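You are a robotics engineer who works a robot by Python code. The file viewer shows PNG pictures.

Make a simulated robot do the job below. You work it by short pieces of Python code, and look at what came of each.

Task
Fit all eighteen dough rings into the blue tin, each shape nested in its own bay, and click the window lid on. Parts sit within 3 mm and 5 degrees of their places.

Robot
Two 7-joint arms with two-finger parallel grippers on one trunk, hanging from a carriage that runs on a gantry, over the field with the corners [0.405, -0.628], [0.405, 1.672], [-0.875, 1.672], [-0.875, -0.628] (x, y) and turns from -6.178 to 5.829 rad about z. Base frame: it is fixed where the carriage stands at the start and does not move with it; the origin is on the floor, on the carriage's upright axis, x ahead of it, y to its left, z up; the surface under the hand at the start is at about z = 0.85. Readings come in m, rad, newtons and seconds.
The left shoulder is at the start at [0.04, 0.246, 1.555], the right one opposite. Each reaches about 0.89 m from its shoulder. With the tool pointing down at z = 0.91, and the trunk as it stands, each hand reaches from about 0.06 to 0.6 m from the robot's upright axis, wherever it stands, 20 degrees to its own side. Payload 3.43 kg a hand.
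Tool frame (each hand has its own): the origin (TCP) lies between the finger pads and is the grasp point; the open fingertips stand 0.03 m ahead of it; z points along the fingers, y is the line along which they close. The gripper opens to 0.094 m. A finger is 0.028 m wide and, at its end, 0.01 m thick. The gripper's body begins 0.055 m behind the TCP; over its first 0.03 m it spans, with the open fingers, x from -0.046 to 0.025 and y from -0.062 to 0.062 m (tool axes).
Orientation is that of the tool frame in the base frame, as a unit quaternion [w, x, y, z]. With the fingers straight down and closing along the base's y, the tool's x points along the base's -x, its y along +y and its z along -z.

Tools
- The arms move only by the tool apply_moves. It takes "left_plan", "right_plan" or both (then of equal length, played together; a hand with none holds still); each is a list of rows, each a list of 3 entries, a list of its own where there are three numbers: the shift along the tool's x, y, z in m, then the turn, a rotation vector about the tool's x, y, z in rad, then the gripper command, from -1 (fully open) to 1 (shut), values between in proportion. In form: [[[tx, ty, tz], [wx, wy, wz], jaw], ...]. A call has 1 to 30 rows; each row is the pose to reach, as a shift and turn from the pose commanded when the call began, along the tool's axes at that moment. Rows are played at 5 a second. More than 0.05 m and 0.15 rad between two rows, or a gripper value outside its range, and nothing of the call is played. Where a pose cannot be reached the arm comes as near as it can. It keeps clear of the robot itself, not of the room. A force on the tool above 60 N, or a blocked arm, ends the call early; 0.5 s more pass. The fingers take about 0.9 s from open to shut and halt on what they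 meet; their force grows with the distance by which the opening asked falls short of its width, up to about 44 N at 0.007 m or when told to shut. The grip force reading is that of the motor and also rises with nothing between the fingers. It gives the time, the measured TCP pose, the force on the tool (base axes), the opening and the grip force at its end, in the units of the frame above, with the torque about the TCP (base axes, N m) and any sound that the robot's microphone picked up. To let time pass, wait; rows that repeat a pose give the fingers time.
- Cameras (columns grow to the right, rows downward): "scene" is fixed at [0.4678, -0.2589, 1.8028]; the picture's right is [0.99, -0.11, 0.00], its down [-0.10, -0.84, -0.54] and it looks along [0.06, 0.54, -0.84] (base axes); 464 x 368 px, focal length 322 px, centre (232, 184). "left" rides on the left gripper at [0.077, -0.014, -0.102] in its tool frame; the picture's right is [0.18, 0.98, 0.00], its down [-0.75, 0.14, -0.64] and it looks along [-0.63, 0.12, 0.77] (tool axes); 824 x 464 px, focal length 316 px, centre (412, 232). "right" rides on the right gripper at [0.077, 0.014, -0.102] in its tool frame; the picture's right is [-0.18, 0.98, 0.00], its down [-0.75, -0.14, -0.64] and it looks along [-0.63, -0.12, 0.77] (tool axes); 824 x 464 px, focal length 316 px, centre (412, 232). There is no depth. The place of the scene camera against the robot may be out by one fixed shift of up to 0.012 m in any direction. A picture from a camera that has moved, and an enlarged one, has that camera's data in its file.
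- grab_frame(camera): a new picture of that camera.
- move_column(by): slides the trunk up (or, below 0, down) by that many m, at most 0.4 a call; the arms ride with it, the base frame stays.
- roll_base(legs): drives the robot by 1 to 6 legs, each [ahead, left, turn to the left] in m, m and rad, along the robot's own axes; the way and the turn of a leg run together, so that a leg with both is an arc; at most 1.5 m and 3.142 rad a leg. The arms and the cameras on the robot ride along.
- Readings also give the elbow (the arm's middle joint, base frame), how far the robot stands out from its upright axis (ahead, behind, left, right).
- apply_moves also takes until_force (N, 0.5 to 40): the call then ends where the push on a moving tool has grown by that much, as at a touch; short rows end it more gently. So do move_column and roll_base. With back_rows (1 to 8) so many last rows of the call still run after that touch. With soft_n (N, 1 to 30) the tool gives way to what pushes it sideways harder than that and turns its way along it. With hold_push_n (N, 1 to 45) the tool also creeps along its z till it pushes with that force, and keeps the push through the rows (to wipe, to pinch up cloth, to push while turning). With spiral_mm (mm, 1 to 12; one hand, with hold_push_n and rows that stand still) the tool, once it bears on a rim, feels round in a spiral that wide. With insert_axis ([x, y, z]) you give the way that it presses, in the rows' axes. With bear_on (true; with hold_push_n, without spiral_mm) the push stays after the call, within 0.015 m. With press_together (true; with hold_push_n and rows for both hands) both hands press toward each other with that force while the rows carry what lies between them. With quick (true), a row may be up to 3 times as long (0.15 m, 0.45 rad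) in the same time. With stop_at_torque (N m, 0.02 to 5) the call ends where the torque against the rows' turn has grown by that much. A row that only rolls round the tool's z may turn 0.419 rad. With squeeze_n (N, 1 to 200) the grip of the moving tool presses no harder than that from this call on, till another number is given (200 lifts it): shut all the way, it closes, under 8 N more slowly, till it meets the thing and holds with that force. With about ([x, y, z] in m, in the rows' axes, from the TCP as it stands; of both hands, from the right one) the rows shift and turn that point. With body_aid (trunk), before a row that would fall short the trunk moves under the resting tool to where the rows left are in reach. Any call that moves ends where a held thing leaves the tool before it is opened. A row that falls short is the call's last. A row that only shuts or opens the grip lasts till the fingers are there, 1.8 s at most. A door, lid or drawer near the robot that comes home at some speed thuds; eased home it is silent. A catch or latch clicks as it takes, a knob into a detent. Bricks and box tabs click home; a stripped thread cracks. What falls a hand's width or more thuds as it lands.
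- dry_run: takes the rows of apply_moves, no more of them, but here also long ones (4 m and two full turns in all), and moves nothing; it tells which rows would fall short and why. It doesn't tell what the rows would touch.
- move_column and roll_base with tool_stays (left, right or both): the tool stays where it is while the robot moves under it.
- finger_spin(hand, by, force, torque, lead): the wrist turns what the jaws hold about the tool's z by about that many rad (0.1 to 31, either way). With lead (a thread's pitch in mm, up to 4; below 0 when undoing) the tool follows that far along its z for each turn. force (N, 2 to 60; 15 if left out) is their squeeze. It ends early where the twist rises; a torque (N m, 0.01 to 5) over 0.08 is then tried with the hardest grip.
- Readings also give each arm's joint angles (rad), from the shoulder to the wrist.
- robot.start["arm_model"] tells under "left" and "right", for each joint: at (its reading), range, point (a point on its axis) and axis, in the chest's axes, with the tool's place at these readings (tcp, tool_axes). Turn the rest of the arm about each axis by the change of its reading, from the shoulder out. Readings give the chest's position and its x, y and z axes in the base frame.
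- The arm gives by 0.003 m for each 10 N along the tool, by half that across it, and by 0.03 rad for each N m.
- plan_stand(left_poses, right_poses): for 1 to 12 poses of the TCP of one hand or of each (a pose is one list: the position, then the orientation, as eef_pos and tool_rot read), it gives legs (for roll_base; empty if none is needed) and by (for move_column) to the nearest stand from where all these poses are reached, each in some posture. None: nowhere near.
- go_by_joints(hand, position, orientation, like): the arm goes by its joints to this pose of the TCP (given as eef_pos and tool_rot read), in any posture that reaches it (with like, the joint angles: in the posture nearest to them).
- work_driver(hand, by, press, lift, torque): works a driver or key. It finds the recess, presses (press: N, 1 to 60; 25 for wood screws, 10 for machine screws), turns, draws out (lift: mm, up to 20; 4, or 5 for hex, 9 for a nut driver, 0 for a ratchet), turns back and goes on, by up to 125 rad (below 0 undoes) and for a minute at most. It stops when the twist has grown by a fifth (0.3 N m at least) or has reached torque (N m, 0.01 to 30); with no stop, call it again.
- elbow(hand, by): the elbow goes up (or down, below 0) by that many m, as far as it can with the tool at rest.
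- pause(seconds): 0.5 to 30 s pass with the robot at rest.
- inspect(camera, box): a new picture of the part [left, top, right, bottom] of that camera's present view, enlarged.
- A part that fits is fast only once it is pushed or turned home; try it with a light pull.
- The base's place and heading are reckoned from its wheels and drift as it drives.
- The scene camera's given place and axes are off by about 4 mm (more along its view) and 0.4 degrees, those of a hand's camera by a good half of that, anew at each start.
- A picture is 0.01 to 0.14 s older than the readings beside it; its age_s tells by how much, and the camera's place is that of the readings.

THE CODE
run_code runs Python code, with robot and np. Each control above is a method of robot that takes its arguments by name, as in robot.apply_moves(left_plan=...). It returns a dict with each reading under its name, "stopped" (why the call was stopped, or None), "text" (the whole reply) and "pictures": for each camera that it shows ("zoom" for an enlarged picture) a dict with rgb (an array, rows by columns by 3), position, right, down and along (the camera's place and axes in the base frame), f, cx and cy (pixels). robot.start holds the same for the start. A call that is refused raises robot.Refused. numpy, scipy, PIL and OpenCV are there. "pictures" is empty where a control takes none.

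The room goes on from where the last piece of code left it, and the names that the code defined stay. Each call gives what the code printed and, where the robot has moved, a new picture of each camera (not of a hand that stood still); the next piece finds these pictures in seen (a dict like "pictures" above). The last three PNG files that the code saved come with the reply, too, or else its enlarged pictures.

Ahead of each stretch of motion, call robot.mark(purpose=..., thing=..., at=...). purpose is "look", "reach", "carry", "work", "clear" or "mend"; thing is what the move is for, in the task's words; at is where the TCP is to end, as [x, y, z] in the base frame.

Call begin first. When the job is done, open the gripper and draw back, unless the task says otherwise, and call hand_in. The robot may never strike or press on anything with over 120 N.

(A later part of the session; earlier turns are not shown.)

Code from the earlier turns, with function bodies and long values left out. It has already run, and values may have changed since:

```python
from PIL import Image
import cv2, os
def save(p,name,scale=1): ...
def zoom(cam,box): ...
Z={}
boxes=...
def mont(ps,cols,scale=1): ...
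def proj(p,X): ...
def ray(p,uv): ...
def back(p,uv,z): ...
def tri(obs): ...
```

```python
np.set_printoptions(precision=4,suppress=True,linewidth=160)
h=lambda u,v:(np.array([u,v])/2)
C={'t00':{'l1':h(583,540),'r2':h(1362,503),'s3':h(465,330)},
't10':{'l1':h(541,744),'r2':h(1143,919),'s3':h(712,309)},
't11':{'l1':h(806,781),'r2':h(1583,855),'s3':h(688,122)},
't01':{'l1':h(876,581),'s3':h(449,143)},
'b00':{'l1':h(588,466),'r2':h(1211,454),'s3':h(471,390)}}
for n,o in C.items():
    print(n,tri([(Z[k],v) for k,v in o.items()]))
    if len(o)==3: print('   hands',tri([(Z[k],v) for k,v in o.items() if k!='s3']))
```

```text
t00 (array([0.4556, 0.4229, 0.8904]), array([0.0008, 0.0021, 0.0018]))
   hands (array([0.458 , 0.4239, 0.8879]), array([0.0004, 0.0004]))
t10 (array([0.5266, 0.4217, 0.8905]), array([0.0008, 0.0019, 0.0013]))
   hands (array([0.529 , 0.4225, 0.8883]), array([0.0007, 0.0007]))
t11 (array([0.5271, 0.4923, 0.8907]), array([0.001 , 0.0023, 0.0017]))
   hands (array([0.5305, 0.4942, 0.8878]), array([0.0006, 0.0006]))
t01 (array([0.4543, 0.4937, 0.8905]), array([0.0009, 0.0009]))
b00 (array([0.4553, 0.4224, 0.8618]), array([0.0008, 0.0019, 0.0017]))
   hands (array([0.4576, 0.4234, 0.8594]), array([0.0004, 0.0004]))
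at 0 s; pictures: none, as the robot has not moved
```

```python
lib=r'''
import numpy as np, cv2
from scipy.spatial.transform import Rotation as Rot
from scipy.optimize import least_squares
from scipy.ndimage import map_coordinates, gaussian_filter1d
from PIL import Image
def Rz(a): return Rot.from_rotvec([0,0,a]).as_matrix()
def RV(v): return Rot.from_rotvec(v).as_matrix()
def q2R(q): return Rot.from_quat([q[1],q[2],q[3],q[0]]).as_matrix()
def R2q(R):
    q=Rot.from_matrix(R).as_quat(); return [q[3],q[0],q[1],q[2]]
def camR(p):
    M=np.stack([p['right'],p['down'],p['along']],1); U,_,V=np.linalg.svd(M); return U@V
def corr(p,d):
    # d: shift(3), turn(3) in camera axes
    R=camR(p); q=dict(p); q['position']=p['position']+R@d[:3]; R2=R@RV(d[3:6])
    q['right'],q['down'],q['along']=R2[:,0],R2[:,1],R2[:,2]; return q
def proj(p,X):
    d=np.asarray(X,float)-p['position']; z=d@p['along']
    return np.stack([p['cx']+p['f']*(d@p['right'])/z,p['cy']+p['f']*(d@p['down'])/z],-1)
COL={'red':(190,55,50),'orange':(215,125,45),'yellow':(200,180,45),'green':(50,140,65),'blue':(45,115,185),'pink':(195,105,160)}
NS={'sq':4,'hex':6,'cir':0}
def ringR(o): return RV([o.get('tx',0),o.get('ty',0),0])@Rz(o['yaw'])
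def ringT(o): return np.array([o['x'],o['y'],o['z']])
def inside(n,xy,r):
    if n==0: return np.hypot(xy[:,0],xy[:,1])-r
    a=np.arange(n)*2*np.pi/n
    return (xy@np.stack([np.cos(a),np.sin(a)])).max(1)-r
def outline(n,m):
    # unit outline (apothem 1): points, outward normals
    if n==0:
        a=np.arange(m)*2*np.pi/m; P=np.stack([np.cos(a),np.sin(a)],1); return P,P.copy()
    P=[];N=[];k=m//n
    for i in range(n):
        a=i*2*np.pi/n; nn=np.array([np.cos(a),np.sin(a)]); t=np.array([-nn[1],nn[0]])
        for s in np.linspace(-.85,.85,k): P.append(nn+t*s*np.tan(np.pi/n)); N.append(nn)
    return np.array(P),np.array(N)
def blocked(o,c,X,eps=2e-4):
    # is the way from X (world) to the camera c blocked by ring o
    R=ringR(o);T=ringT(o);n=NS[o['shape']]
    cl=(c-T)@R; Xl=(X-T)@R; out=np.zeros(len(X),bool)
    if cl[2]<=o['H']: return out
    ro=o['D']/2; ri=ro-o['t']
    zs=np.linspace(0,1,40)
    z0=np.maximum(Xl[:,2],0)+eps; ok=z0<o['H']
    zz=z0[:,None]+(o['H']-z0)[:,None]*zs[None]
    s=(zz-Xl[:,2:3])/(cl[2]-Xl[:,2:3])
    xy=Xl[:,None,:2]+s[...,None]*(cl[:2]-Xl[:,:2])[:,None]
    d=inside(n,xy.reshape(-1,2),0).reshape(len(X),-1)
    lo=np.minimum(d[:,1:],d[:,:-1]);hi=np.maximum(d[:,1:],d[:,:-1])
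    return ok&((hi>ri+eps)&(lo<ro-eps)).any(1)
def ring_samples(o,c,m=72,toponly=False):
    # silhouette samples: unit point, inner flag, top flag, tangent, way into the ring's own colour
    n=NS[o['shape']];P,N=outline(n,m);R=ringR(o);T=ringT(o);cl=(c-T)@R
    rows=[]
    for inner in (0,1):
        r=o['D']/2-inner*o['t']
        face=((cl[:2]-P*r)*N).sum(1)*(1-2*inner)
        for p,nn,f in zip(P,N,face):
            top=f<0
            if abs(f)<0.004 and not top: continue
            if toponly and not top: continue
            into=np.r_[-nn*(1-2*inner),0] if top else np.array([0,0,1.])
            rows.append(np.r_[p,inner,float(top),-nn[1],nn[0],0,into])
    if not toponly:
        # upright silhouette edges
        if n==0:
            r=o['D']/2; dd=np.hypot(*cl[:2])
            ed=[]
            if dd>r*1.2:
                a0=np.arctan2(cl[1],cl[0]);da=np.arccos(r/dd)
                ed=[np.array([np.cos(a0+s*da),np.sin(a0+s*da)]) for s in(1,-1)]
        else:
            ed=[]
            for i in range(n):
                a=i*2*np.pi/n;b=a+2*np.pi/n
                fa=cl[:2]@[np.cos(a),np.sin(a)]-o['D']/2; fb=cl[:2]@[np.cos(b),np.sin(b)]-o['D']/2
                if fa*fb<0: ed.append(np.array([np.cos((a+b)/2),np.sin((a+b)/2)])/np.cos(np.pi/n))
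        for e in ed:
            for hh in np.linspace(.2,.8,5): rows.append(np.r_[e,0,hh,0,0,1,-e/np.linalg.norm(e),0])
    return np.array(rows)
def ring_pts(o,S):
    r=o['D']/2-S[:,2]*o['t']
    L=np.c_[S[:,:2]*r[:,None],S[:,3]*o['H']]
    return L@ringR(o).T+ringT(o)
def chroma(img,col):
    c=np.array(col,float);c-=c.mean();c/=np.linalg.norm(c)
    return img.astype(np.float32)@c.astype(np.float32)
def find_edges(I,uv,nn,Rs,sig=1.0,mode='fall'):
    # nn points out of the thing; I falls along nn
    s=np.arange(-Rs-3,Rs+3.01,0.5); tt=np.stack([-nn[:,1],nn[:,0]],1)
    chans=[I] if I.ndim==2 else [I[...,k] for k in range(I.shape[2])]
    gs=[]
    for ch in chans:
        pr=0
        for k in(-1.5,0,1.5):
            Q=uv[:,None]+s[None,:,None]*nn[:,None]+k*tt[:,None]
            pr=pr+map_coordinates(ch,[Q[...,1]-.5,Q[...,0]-.5],order=1,mode='nearest')/3
        gs.append(-gaussian_filter1d(pr,sig*2,axis=1,order=1,mode='nearest')*2)
    if mode=='fall': g=gs[0]
    elif mode=='rise': g=-gs[0]
    else: g=np.sqrt(sum(x**2 for x in gs))
    w=np.exp(-.5*(s/(Rs*.9))**2)*(abs(s)<=Rs)
    i=np.clip((g*w).argmax(1),1,len(s)-2); ar=np.arange(len(uv))
    for _ in range(3):
        i=np.clip(i+(g[ar,i+1]>g[ar,i]).astype(int)-(g[ar,i-1]>g[ar,i]).astype(int),1,len(s)-2)
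    a,b,c=g[ar,i-1],g[ar,i],g[ar,i+1]
    off=s[i]+.5*np.clip(.5*(a-c)/np.minimum(a-2*b+c,-1e-6),-1,1)
    return off,b
def measure_ring(p,o,others=(),Rs=6,occ=None,toponly=False,thr=4,m=72):
    c=p['position'];S=ring_samples(o,c,m,toponly);X=ring_pts(o,S);R=ringR(o)
    uv=proj(p,X);t=proj(p,X+S[:,4:7]@R.T*1e-4)-uv;t/=np.linalg.norm(t,axis=1,keepdims=True)
    nn=np.stack([t[:,1],-t[:,0]],1);into=proj(p,X+S[:,7:10]@R.T*1e-4)-uv
    nn*=-np.sign((nn*into).sum(1))[:,None]
    Hh,W=p['rgb'].shape[:2]
    ok=(uv[:,0]>4)&(uv[:,0]<W-4)&(uv[:,1]>4)&(uv[:,1]<Hh-4)&((X-c)@p['along']>0.02)
    # a point just outside the silhouette must see past the ring itself
    dist=(X-c)@p['along'];CR=camR(p)
    Xo=X+(nn@CR[:,:2].T)*0.0012
    d=Xo-c;d/=np.linalg.norm(d,axis=1,keepdims=True)
    zl=((Xo-ringT(o))@R)[:,2];dz=(d@R)[:,2]
    Xb=Xo+d*((-0.001-zl)/dz)[:,None]
    ok&=~blocked(o,c,Xb)
    Xi=X-(nn@CR[:,:2].T)*0.001
    for q in others:
        if q is o or np.hypot(q['x']-o['x'],q['y']-o['y'])>0.16: continue
        ok&=~(blocked(q,c,Xo)|blocked(q,c,Xi))
    if occ is not None: ok&=~(occ(Xo)|occ(Xi))
    if ok.sum()==0: return None
    S,uv,nn=S[ok],uv[ok],nn[ok]
    key='_c'+o['col']
    cache=p.setdefault('cache',{})
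    if key not in cache: cache[key]=chroma(p['rgb'],COL[o['col']])
    off,g=find_edges(cache[key],uv,nn,Rs)
    k=g>thr
    if k.sum()==0: return None
    return dict(S=S[k],uv=(uv+off[:,None]*nn)[k],nn=nn[k],g=g[k],mm=(dist[ok]/p['f']*1000)[k])
def res_ring(p,o,M): return ((proj(p,ring_pts(o,M['S']))-M['uv'])*M['nn']).sum(1)
def draw_ring(img,p,o,sc=1,col=(255,255,255),bottom=True):
    n=NS[o['shape']]
    if n==0: a=np.arange(60)*np.pi/30;P=np.stack([np.cos(a),np.sin(a)],1)
    else: a=(np.arange(n)+.5)*2*np.pi/n;P=np.stack([np.cos(a),np.sin(a)],1)/np.cos(np.pi/n)
    for r,hh in [(o['D']/2,o['H'])]+([(o['D']/2,0)] if bottom else []):
        X=np.c_[P*r,np.full(len(P),hh)]@ringR(o).T+ringT(o)
        if ((X-p['position'])@p['along']).min()<0.02: continue
        uv=proj(p,X)*sc-.5
        cv2.polylines(img,[np.round(uv*16).astype(np.int32)],True,col,1,cv2.LINE_AA,4)
def big(p,sc): return cv2.resize(p['rgb'],None,fx=sc,fy=sc,interpolation=cv2.INTER_CUBIC)
'''
open('lib.py','w').write(lib); exec(lib)
init={('red','hex'):('s1',205,204,0),('green','hex'):('s1',499,148,0),('orange','hex'):('s1',523,365,0),('pink','cir'):('s1',215,402,0),('red','sq'):('s1',228,617,0),
('yellow','cir'):('s2',303,151,0),('blue','sq'):('s2',554,198,0),('red','cir'):('s2',209,585,0),
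('blue','hex'):('s3',241,250,0),('orange','sq'):('s3',578,226,0),('orange','cir'):('s3',262,505,0),('blue','cir'):('s3',552,484,0),
('pink','hex'):('s4',256,305,15),('yellow','sq'):('s4',224,540,3),('pink','sq'):('s4',514,643,8),('yellow','hex'):('s5',553,194,0),('green','sq'):('s5',459,536,-14),('green','cir'):('s6',466,495,0)}
D0={'red':.080,'orange':.071,'yellow':.062,'green':.053,'blue':.044,'pink':.035}
rings={}
for (c,s),(k,u,v,a) in init.items():
    X=back(Z[k],h(u,v),0.891)
    rings[c+'_'+s]=dict(col=c,shape=s,x=X[0],y=X[1],z=0.861,yaw=np.radians(a),D=D0[c],H=0.030,t=0.0018,tx=0,ty=0)
scene=robot.start['pictures']['scene']
SZ={}
for n,o in rings.items():
    u,v=proj(scene,[o['x'],o['y'],0.875]); SZ[n]=zoom('scene',[int(u-38),int(v-30),int(u+38),int(v+30)])
def fit1(p,o,keys,others=(),Rss=(10,6,4,3),**kw):
    for Rs in Rss:
        M=measure_ring(p,o,others,Rs,**kw)
        def f(v):
            q=dict(o);q.update(zip(keys,v));return res_ring(p,q,M)
        r=least_squares(f,[o[k] for k in keys],loss='cauchy',f_scale=max(Rs/4,.5),x_scale=[0.001 if k not in('yaw','tx','ty') else .02 for k in keys])
        o.update(zip(keys,r.x))
    return len(r.fun),np.median(abs(r.fun))
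for n,o in rings.items():
    keys=['x','y','D','H']+(['yaw'] if o['shape']!='cir' else [])+(['tx','ty'] if n=='green_cir' else [])
    q=fit1(SZ[n],o,keys,list(rings.values()))
    print(n,q,{k:round(o[k]*(1000 if k not in('yaw','tx','ty') else 57.3),1) for k in keys})
ims=[]
for n,o in rings.items():
    im=SZ[n]['rgb'].copy();draw_ring(im,SZ[n],o);ims.append(im[84:284,132:332])
save(mont(ims,6,1.5),'a.png')
```

```text
red_hex (132, np.float64(0.322669961122647)) {'x': np.float64(389.2), 'y': np.float64(734.7), 'D': np.float64(78.9), 'H': np.float64(29.1), 'yaw': np.float64(3.1)}
green_hex (102, np.float64(0.2238457544081187)) {'x': np.float64(487.7), 'y': np.float64(749.5), 'D': np.float64(55.2), 'H': np.float64(29.1), 'yaw': np.float64(-1.3)}
orange_hex (137, np.float64(0.21771742968529012)) {'x': np.float64(488.4), 'y': np.float64(649.3), 'D': np.float64(71.1), 'H': np.float64(29.2), 'yaw': np.float64(-0.4)}
pink_cir (76, np.float64(0.18588642106303266)) {'x': np.float64(389.7), 'y': np.float64(644.4), 'D': np.float64(39.0), 'H': np.float64(29.3)}
red_sq (140, np.float64(0.30181461824582445)) {'x': np.float64(390.0), 'y': np.float64(554.1), 'D': np.float64(79.1), 'H': np.float64(29.3), 'yaw': np.float64(4.6)}
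yellow_cir (128, np.float64(0.10995151650809086)) {'x': np.float64(642.9), 'y': np.float64(741.4), 'D': np.float64(63.0), 'H': np.float64(29.5)}
blue_sq (117, np.float64(0.1695227554868961)) {'x': np.float64(723.2), 'y': np.float64(710.6), 'D': np.float64(47.1), 'H': np.float64(29.3), 'yaw': np.float64(3.9)}
red_cir (140, np.float64(0.1698990796248304)) {'x': np.float64(587.8), 'y': np.float64(554.9), 'D': np.float64(79.0), 'H': np.float64(29.2)}
blue_hex (109, np.float64(0.17142976023146506)) {'x': np.float64(390.6), 'y': np.float64(459.6), 'D': np.float64(47.0), 'H': np.float64(29.1), 'yaw': np.float64(-2.6)}
orange_sq (144, np.float64(0.41955960636893025)) {'x': np.float64(489.2), 'y': np.float64(457.9), 'D': np.float64(71.1), 'H': np.float64(29.0), 'yaw': np.float64(-0.2)}
orange_cir (98, np.float64(0.14077979678766028)) {'x': np.float64(391.4), 'y': np.float64(369.1), 'D': np.float64(70.6), 'H': np.float64(29.3)}
blue_cir (131, np.float64(0.23972826408017167)) {'x': np.float64(474.0), 'y': np.float64(366.5), 'D': np.float64(46.9), 'H': np.float64(29.1)}
pink_hex (126, np.float64(0.47405065562883975)) {'x': np.float64(608.4), 'y': np.float64(436.9), 'D': np.float64(39.1), 'H': np.float64(27.8), 'yaw': np.float64(40.2)}
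yellow_sq (142, np.float64(0.1517055372694408)) {'x': np.float64(588.0), 'y': np.float64(355.7), 'D': np.float64(63.0), 'H': np.float64(29.1), 'yaw': np.float64(4.6)}
pink_sq (108, np.float64(0.1792504024015495)) {'x': np.float64(663.1), 'y': np.float64(311.5), 'D': np.float64(39.0), 'H': np.float64(29.4), 'yaw': np.float64(8.6)}
yellow_hex (144, np.float64(0.27494794708425296)) {'x': np.float64(490.3), 'y': np.float64(280.0), 'D': np.float64(63.0), 'H': np.float64(29.2), 'yaw': np.float64(-2.0)}
green_sq (153, np.float64(0.1789938396338971)) {'x': np.float64(456.7), 'y': np.float64(195.4), 'D': np.float64(55.8), 'H': np.float64(1.2), 'yaw': np.float64(-13.3)}
green_cir (109, np.float64(0.24812211577070145)) {'x': np.float64(645.5), 'y': np.float64(216.2), 'D': np.float64(55.3), 'H': np.float64(23.0), 'tx': np.float64(12.1), 'ty': np.float64(1.1)}
at 0 s; pictures: a.png
```

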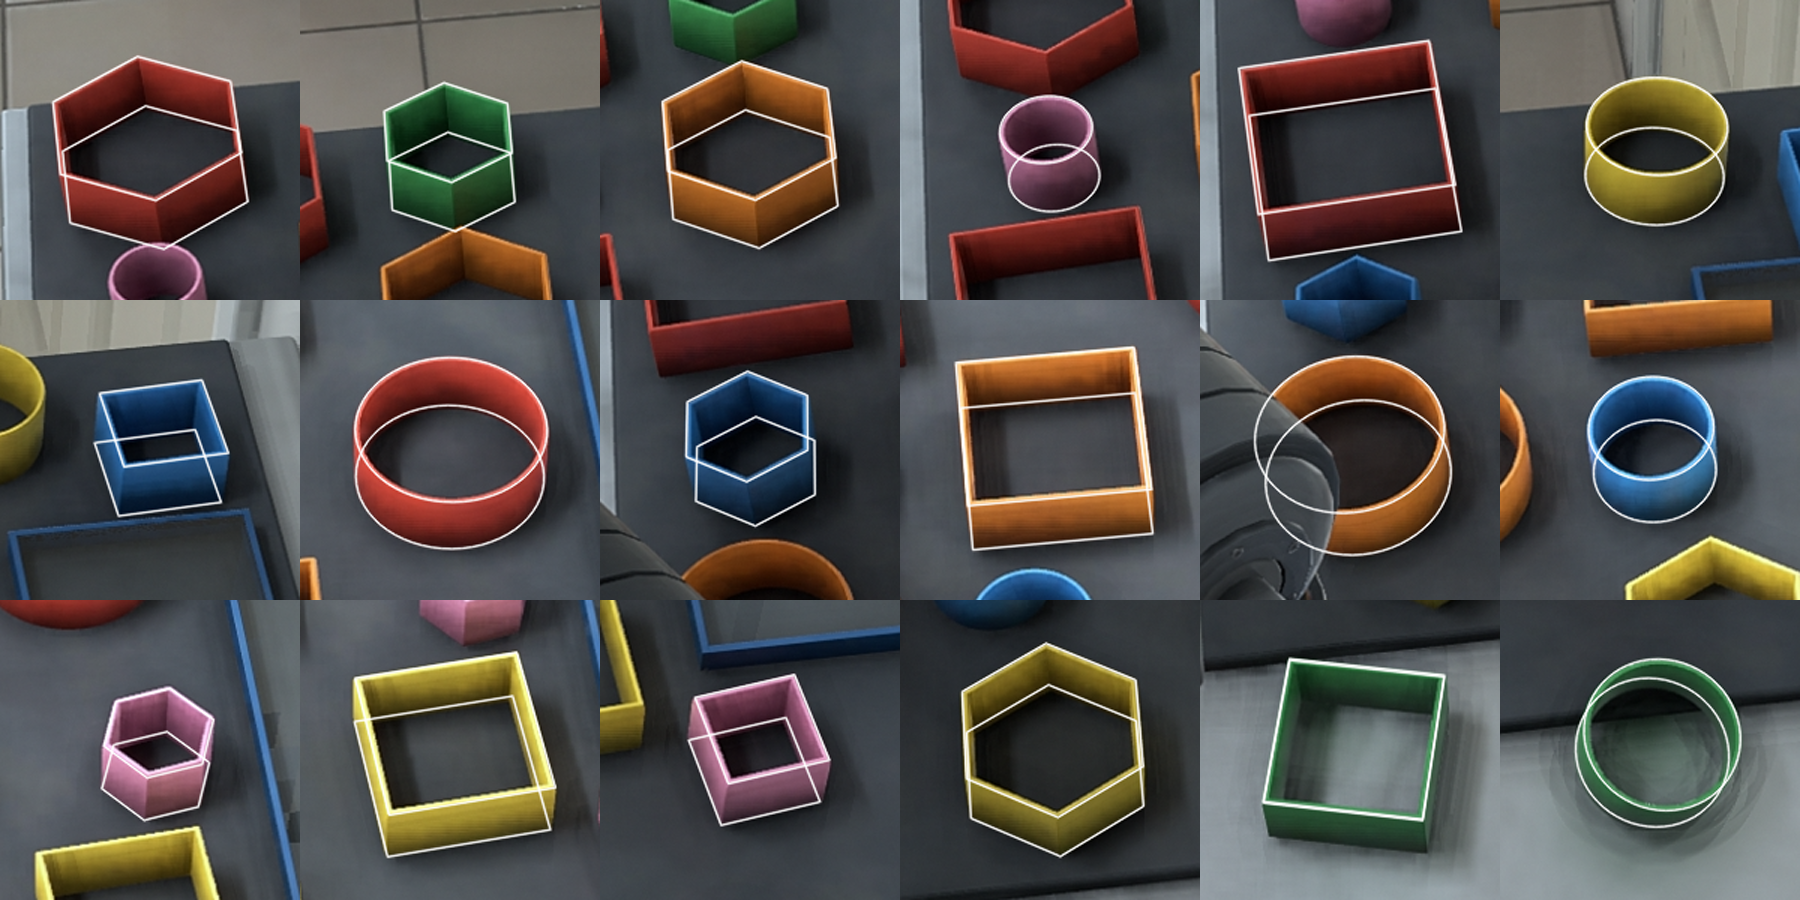

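```python
D0={'red':.079,'orange':.071,'yellow':.063,'green':.055,'blue':.047,'pink':.039}
for n,o in rings.items(): o['D']=D0[o['col']];o['H']=0.0292
o=rings['green_sq'];X=back(Z['s5'],h(459,536),0.883);o.update(x=X[0],y=X[1],z=0.854)
print(fit1(SZ['green_sq'],o,['x','y','z','yaw']),o)
o=rings['green_cir'];o.update(z=0.858,tx=0.17,y=0.222)
print(fit1(SZ['green_cir'],o,['x','y','z','tx','ty']),o)
o=rings['pink_hex'];print(fit1(SZ['pink_hex'],o,['x','y','yaw']),o)
Z['r4']=zoom('right',[440,60,620,180]);Z['l2']=zoom('left',[520,150,720,290]);Z['l3']=zoom('left',[130,130,310,250])
Z['rt1']=zoom('right',[290,95,450,200]);Z['rt2']=zoom('right',[310,185,470,300]);Z['lt']=zoom('left',[0,120,200,330])
ims=[]
for k in ['r2','r3','r4','l1','l2','l3']:
    im=Z[k]['rgb'].copy()
    for o in rings.values(): draw_ring(im,Z[k],o)
    ims.append(im)
save(mont(ims,2,1),'a.png');save(Z['lt'],'b.png',2);save(mont([Z['rt1'],Z['rt2']],1,2),'c.png')
```

```text
(91, np.float64(0.16161793194360582)) {'col': 'green', 'shape': 'sq', 'x': np.float64(0.4566295865961348), 'y': np.float64(0.18896559726413736), 'z': np.float64(0.8463505441160404), 'yaw': np.float64(-0.23303880937544003), 'D': 0.055, 'H': 0.0292, 't': 0.0018, 'tx': 0, 'ty': 0}
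(136, np.float64(0.6942368002911723)) {'col': 'green', 'shape': 'cir', 'x': np.float64(0.6510646234455805), 'y': np.float64(0.22528496696667785), 'z': np.float64(0.8554570769948145), 'yaw': np.float64(0.0), 'D': 0.055, 'H': 0.0292, 't': 0.0018, 'tx': np.float64(0.4824258641690135), 'ty': np.float64(-0.19498830581580393)}
(125, np.float64(0.43295315009705226)) {'col': 'pink', 'shape': 'hex', 'x': np.float64(0.608633959494053), 'y': np.float64(0.4365285758246278), 'z': 0.861, 'yaw': np.float64(0.7082069009478061), 'D': 0.039, 'H': 0.0292, 't': 0.0018, 'tx': 0, 'ty': 0}
at 0 s; pictures: a.png, b.png, c.png
```

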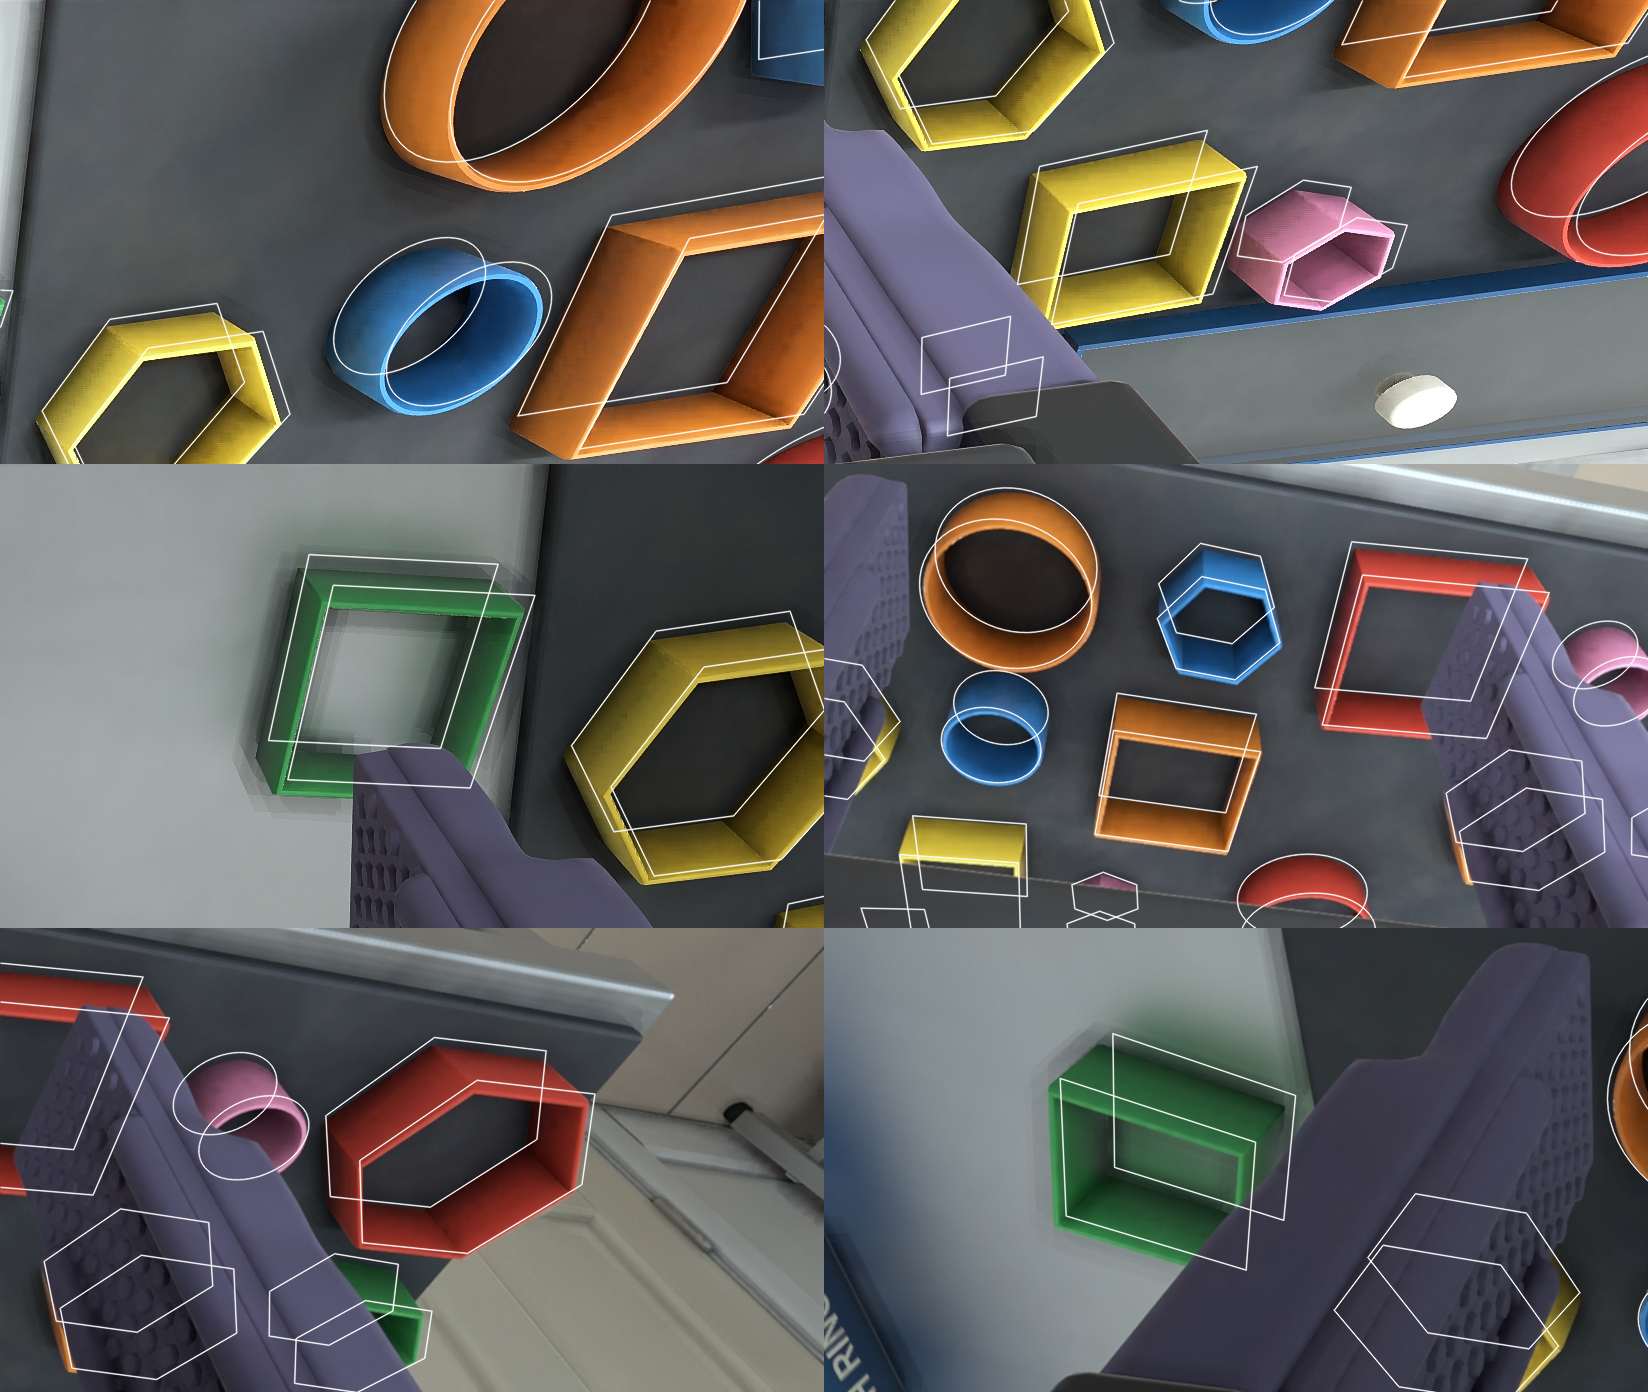

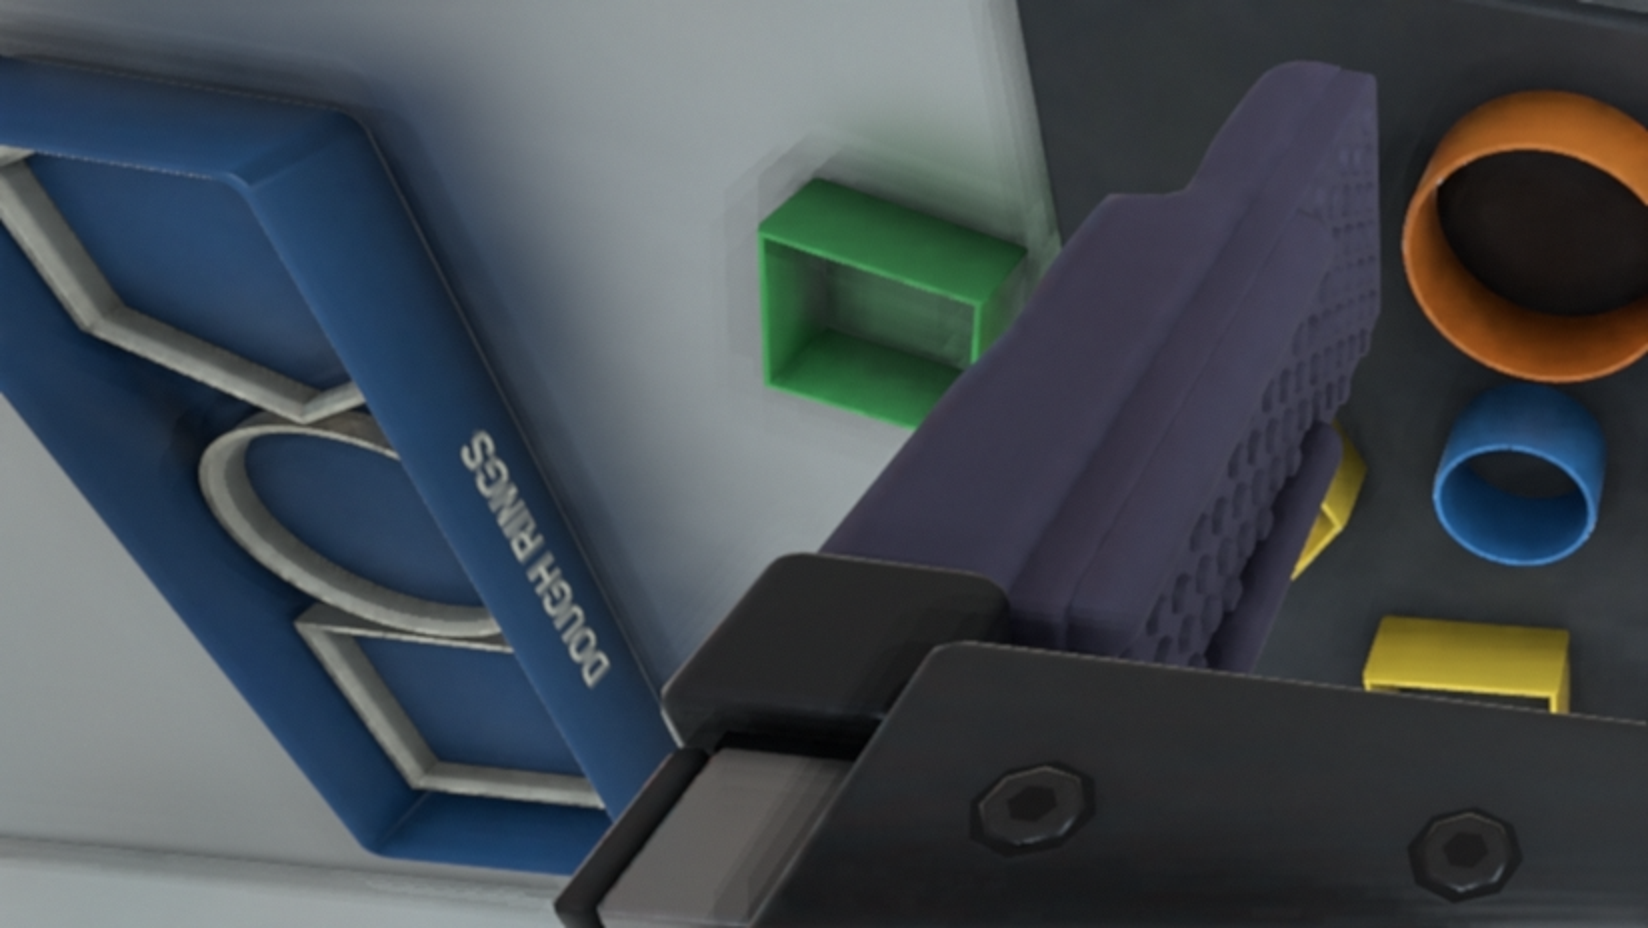

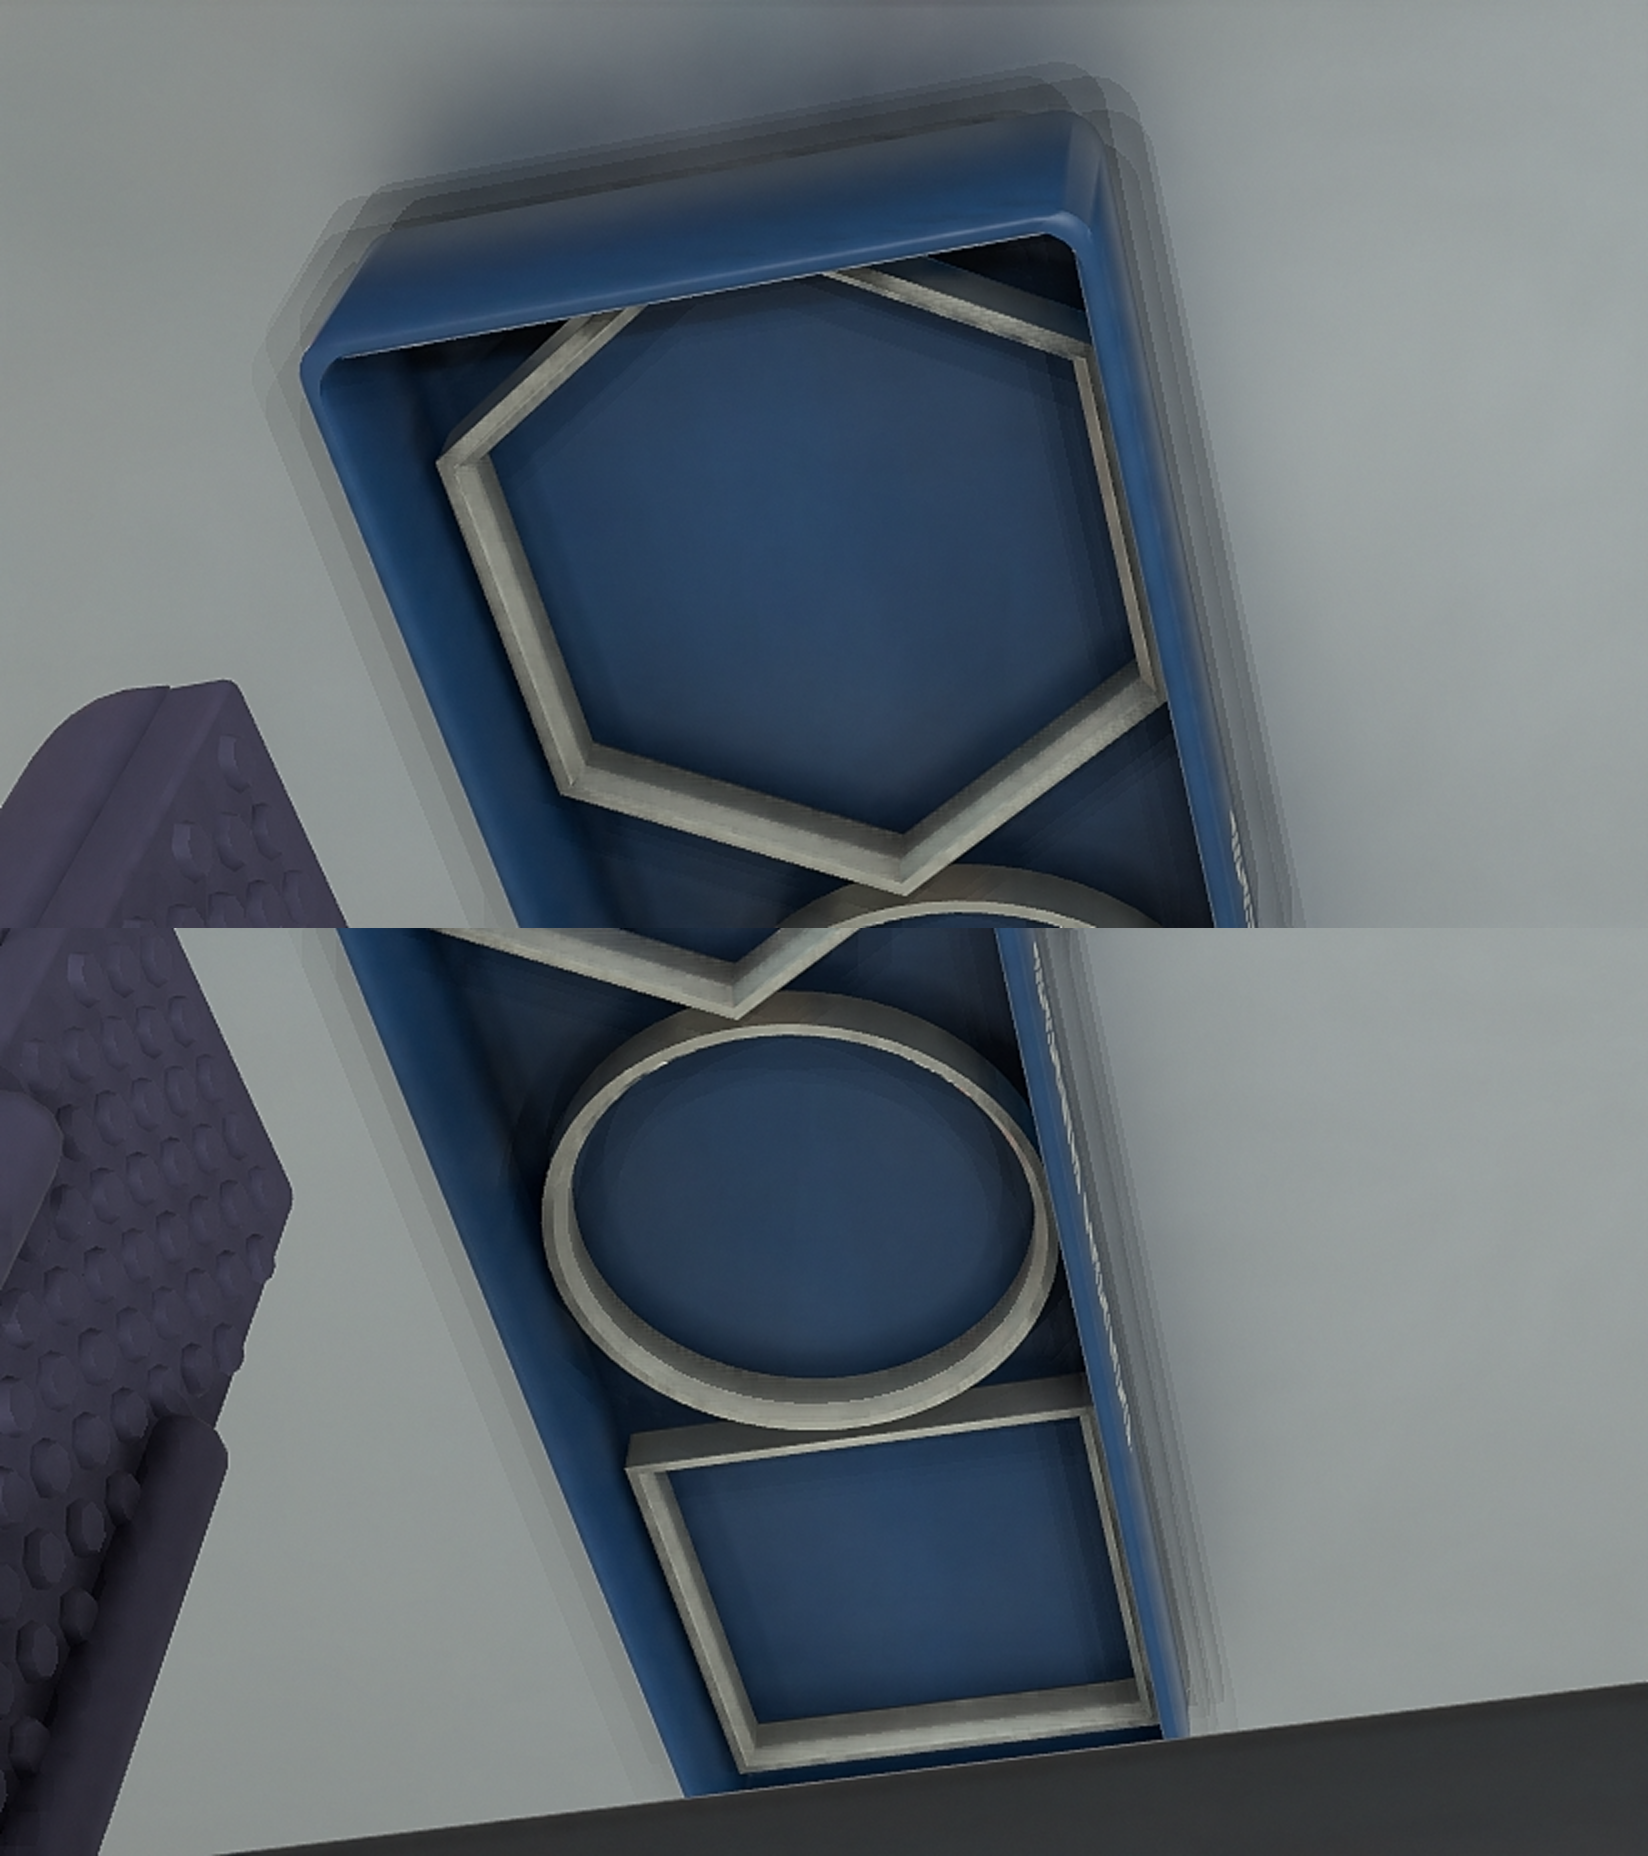

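```python
lib2=r'''
def make_occ(c,pos,R,gap):
    cl=(c-pos)@R; g=gap/2
    boxes=[((-.05,-.07,-.16),(.029,.07,-.053))]
    for s in(1,-1):
        for (xa,xb,ya,yb,za,zb) in [(-.0155,.0155,g-.001,g+.013,.008,.0315),(-.017,.017,g-.001,g+.022,-.06,.012)]:
            boxes.append(((xa,min(s*ya,s*yb),za),(xb,max(s*ya,s*yb),zb)))
    def occ(X):
        d=(X-pos)@R-cl; out=np.zeros(len(X),bool)
        d=np.where(abs(d)<1e-9,1e-9,d)
        for lo,hi in boxes:
            t0=(np.array(lo)-cl)/d;t1=(np.array(hi)-cl)/d
            a=np.minimum(t0,t1).max(1);b=np.maximum(t0,t1).min(1)
            out|=(a<b)&(b>0)&(a<1)
        return out
    return occ
'''
open('lib2.py','w').write(lib2);exec(lib2)
st=robot.start
occs={s:make_occ(st['pictures'][s]['position'],np.array(st[s+'_eef_pos']),q2R(st[s+'_tool_rot']),0.094) for s in('left','right')}
CC={'scene':np.zeros(6),'left':np.zeros(6),'right':np.zeros(6)}
views=[('scene',SZ[n],[n]) for n in rings]+[('right',Z[k],list(rings)) for k in('r2','r3','r4')]+[('left',Z[k],list(rings)) for k in('l1','l2','l3')]
G={'zm':0.860,'zc':0.852,'H':0.0292,'t':0.0018,'dD':0.0}
rings['green_cir'].update(tx=.17,ty=0,x=.6455,y=.217,z=.856)
rings['green_sq'].update(y=.193,z=.852)
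def pack():
    v=[*CC['scene'],*CC['left'],*CC['right'],*G.values()]
    for n,o in rings.items(): v+=[o['x'],o['y'],o['yaw']]
    o=rings['green_cir'];v+=[o['z'],o['tx'],o['ty']]
    return np.array(v)
def unpack(v):
    CC['scene'],CC['left'],CC['right']=v[:6].copy(),v[6:12].copy(),v[12:18].copy()
    G.update(zip(G,v[18:23]));i=23
    for n,o in rings.items():
        o['x'],o['y'],o['yaw']=v[i:i+3];i+=3
        o['z']=G['zc'] if n=='green_sq' else G['zm'];o['H']=G['H'];o['t']=G['t'];o['D']=D0[o['col']]+G['dD']
    o=rings['green_cir'];o['z'],o['tx'],o['ty']=v[i:i+3]
# first shift from the hand cameras
CC['scene'][:3]=camR(scene).T@np.array([0.004,0.002,-0.002])
for o in rings.values(): o['x']+=.004;o['y']+=.002
G['zm']=.859;G['zc']=.851;unpack(pack())
for Rs in(14,8,5,3):
    Ms=[]
    for cam,p,ns in views:
        pc=corr(p,CC[cam])
        for n in ns:
            M=measure_ring(pc,rings[n],list(rings.values()),min(Rs,6) if cam=='scene' else Rs,occ=occs.get(cam))
            if M is not None and len(M['S'])>10: Ms.append((cam,p,n,M))
    def f(v):
        unpack(v);out=[];pcs={}
        for cam,p,n,M in Ms:
            if id(p) not in pcs: pcs[id(p)]=corr(p,CC[cam])
            r=res_ring(pcs[id(p)],rings[n],M)/max(.5,Rs/5);out.append(np.sign(r)*np.sqrt(np.log1p(r*r))*.5)
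        out+=[CC['scene']/[.008,.008,.008,.005,.005,.005],CC['left']/[.002,.002,.003,.003,.003,.003],CC['right']/[.002,.002,.003,.003,.003,.003]]
        out.append([o['yaw'] for o in rings.values() if o['shape']=='cir'])
        return np.concatenate(out)
    r=least_squares(f,pack(),x_scale='jac',max_nfev=15);unpack(r.x)
    print(Rs,len(r.fun),np.median(abs(r.fun)))
print(CC,G)
for n,o in rings.items(): print(n,np.round([o['x']*1000,o['y']*1000,o['z']*1000,np.degrees(o['yaw']),np.degrees(o['tx']),np.degrees(o['ty'])],1))
for cam,p,n,M in Ms:
    if cam!='scene': rr=res_ring(corr(p,CC[cam]),rings[n],M);print(cam,n,len(rr),np.median(abs(rr)).round(2))
ims=[]
for k in ['r2','r3','r4','l1','l2','l3']:
    im=Z[k]['rgb'].copy()
    for o in rings.values(): draw_ring(im,corr(Z[k],CC['right' if k[0]=='r' else 'left']),o)
    ims.append(im)
save(mont(ims,2,1),'a.png')
```

```text
14 3828 0.0452895658511164
8 3865 0.0728964596090519
5 3868 0.10724467726202655
3 3852 0.16487115809005098
{'scene': array([ 0.0054, -0.0015, -0.0015, -0.0013, -0.003 ,  0.01  ]), 'left': array([-0.0014, -0.    , -0.0017, -0.0024,  0.0014,  0.0025]), 'right': array([ 0.0015, -0.0007,  0.0008, -0.0001,  0.0031, -0.0005])} {'zm': np.float64(0.8625163854695371), 'zc': np.float64(0.8598283842513869), 'H': np.float64(0.02851235234758911), 't': np.float64(0.0023625724275150545), 'dD': np.float64(0.0004797330350233836)}
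red_hex [393.9 735.9 862.5   2.3   0.    0. ]
green_hex [492.7 749.2 862.5  -1.8   0.    0. ]
orange_hex [492.6 649.1 862.5  -0.9   0.    0. ]
pink_cir [393.7 645.7 862.5  -4.3   0.    0. ]
red_sq [393.6 555.3 862.5   3.9   0.    0. ]
yellow_cir [647.5 738.9 862.5  -1.2   0.    0. ]
blue_sq [727.5 706.9 862.5   3.2   0.    0. ]
red_cir [591.3 553.3 862.5  -1.6   0.    0. ]
blue_hex [393.5 460.5 862.5  -2.7   0.    0. ]
orange_sq [492.4 457.7 862.5  -0.9   0.    0. ]
orange_cir [393.3 370.1 862.5   1.    0.    0. ]
blue_cir [476.3 366.4 862.5  -0.3   0.    0. ]
pink_hex [611.1 434.9 862.5  40.3   0.    0. ]
yellow_sq [590.1 354.2 862.5   3.9   0.    0. ]
pink_sq [664.8 309.3 862.5   8.1   0.    0. ]
yellow_hex [492.  279.7 862.5  -2.5   0.    0. ]
green_sq [457.3 193.8 859.8 -13.7   0.    0. ]
green_cir [652.8 227.  849.7   3.5  26.6  -8.3]
right blue_hex 14 0.15
right orange_sq 110 0.15
right orange_cir 81 0.37
right blue_cir 119 0.28
right yellow_hex 83 0.31
right red_cir 58 0.53
right orange_sq 47 0.13
right blue_cir 25 0.52
right pink_hex 64 0.36
right yellow_sq 67 0.15
right yellow_hex 53 0.12
right yellow_hex 73 0.3
right green_sq 32 0.08
left pink_cir 13 0.21
left red_sq 83 0.17
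left blue_hex 138 0.19
left orange_sq 114 0.26
left orange_cir 145 0.17
left blue_cir 124 0.3
left yellow_hex 22 0.37
left red_hex 108 0.17
left pink_cir 13 0.23
left red_sq 17 0.11
left orange_cir 23 0.43
left yellow_hex 21 0.59
at 0 s; pictures: a.png
```

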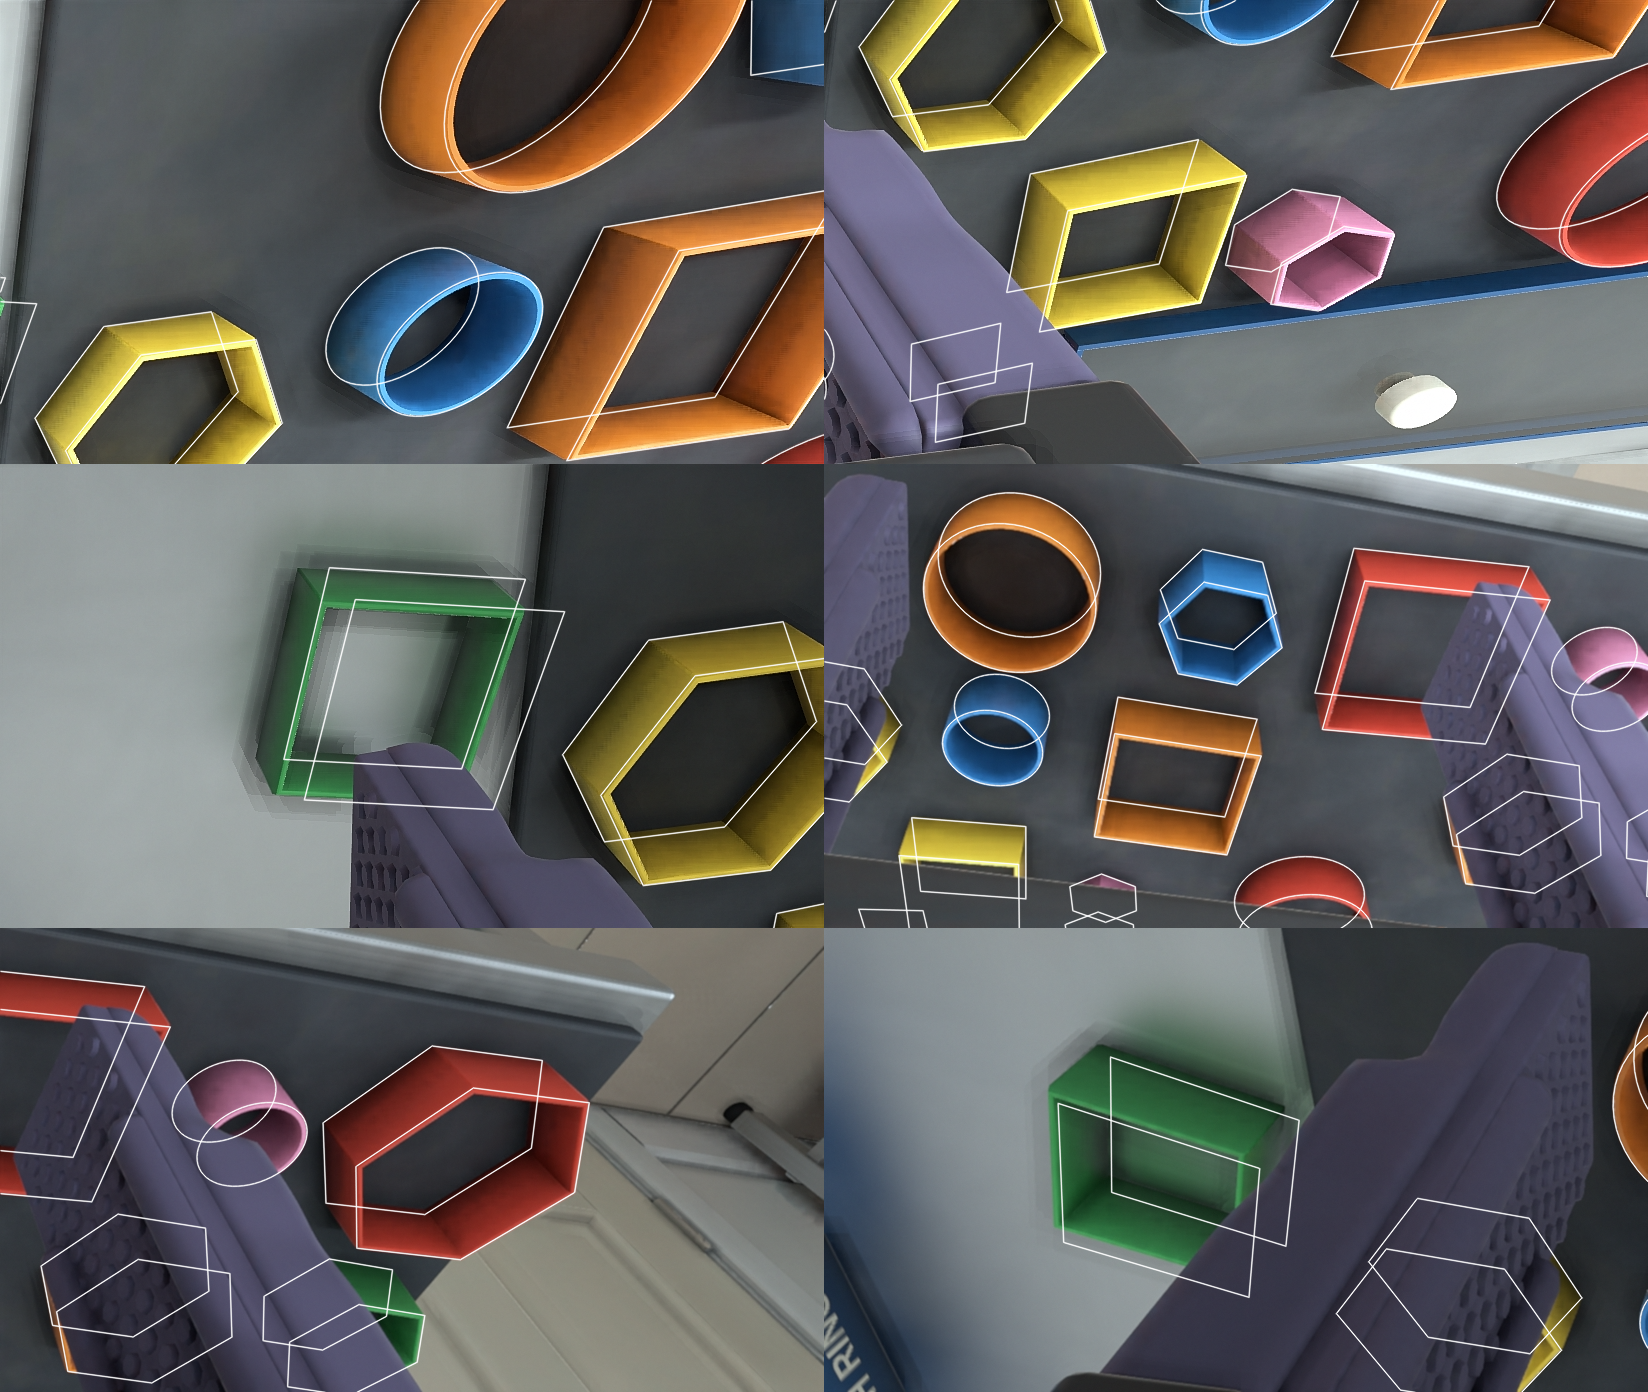

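```python
def camof(k): return {'r':'right','l':'left','s':'scene','t':'scene'}[k[0]]
ZC=lambda k: corr(Z[k],CC[camof(k)])
def T3(**o): 
    X,r=tri([(ZC(k),h(*v)) for k,v in o.items()]);return (X*1000).round(1),(r*1000).round(1)
print('green sq',T3(r1=(1385,25),s5=(336,622)),T3(r1=(1615,38),s5=(372,430)),T3(r1=(1332,247),s5=(551,640)))
print('hex V0',T3(t1=(543,422),rt1=(906,895),lt=(303,423)))
print('hex V1',T3(t1=(413,251),rt1=(1167,702)))
print('hex V2',T3(t1=(201,275),rt1=(1092,347)))
print('hex V4',T3(rt1=(560,793),lt=(80,327)))
print('sq 00',T3(rt2=(626,1468-928),lt=(295,623)))
print('sq 10',T3(rt2=(740,1773-928),lt=(416,788)))
print('sq 01',T3(rt2=(1093,1406-928),t2=(327,220)))
print('sq 11',T3(rt2=(1158,1723-928),t2=(689,178)))
print('tin 00',T3(rt1=(298,360),t1=(112,662)))
print('tin 01',T3(rt1=(1094,212),t1=(82,238),lt=(245,188)))
print('tin 10',T3(t2=(855,527),lt=(370,853)))
print('lid',T3(r3=(510,697),s4=(1366-928,545)),T3(r3=(1197,815),s4=(1453-928,77)))
```

```text
green sq (array([424.9, 166.4, 881.7]), array([0.3, 0.3])) (array([438. , 219.7, 881.4]), array([0.1, 0.1])) (array([478.6, 154. , 881.6]), array([0.4, 0.4]))
hex V0 (array([528.1,   4.4, 869.3]), array([0.1, 0.2, 0.3]))
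hex V1 (array([502.6,  49.1, 870.5]), array([0.1, 0.1]))
hex V2 (array([450.6,  49.6, 869.3]), array([0.4, 0.4]))
hex V4 (array([501.5, -40.5, 869.4]), array([0.3, 0.3]))
sq 00 (array([622.8, -41.3, 869.2]), array([0., 0.]))
sq 10 (array([714.3, -42.4, 868.3]), array([0.1, 0.1]))
sq 01 (array([622.8,  48.2, 870. ]), array([0., 0.]))
sq 11 (array([712.9,  47.5, 870. ]), array([0.3, 0.3]))
tin 00 (array([424. , -43.3, 893.3]), array([0.6, 0.6]))
tin 01 (array([425. ,  55.3, 893.2]), array([0.5, 1.2, 1.4]))
tin 10 (array([725. , -45.5, 891.6]), array([0.9, 0.9]))
lid (array([652.2, 355.5, 875.8]), array([0.3, 0.3])) (array([705.6, 512. , 890.4]), array([0.1, 0.1]))
at 0 s; pictures: none, as the robot has not moved
```

```python
Z['rf1']=zoom('right',[170,160,340,330]);Z['rf2']=zoom('right',[500,120,670,290])
save(Z['rf1'],'a.png',2);save(Z['rf2'],'b.png',2)
Z['sf']=zoom('scene',[100,80,176,156]);Z['sf2']=zoom('scene',[140,200,216,260]);save(mont([Z['sf'],Z['sf2']],2,2),'c.png')
```

```text
at 0 s; pictures: a.png, b.png, c.png
```

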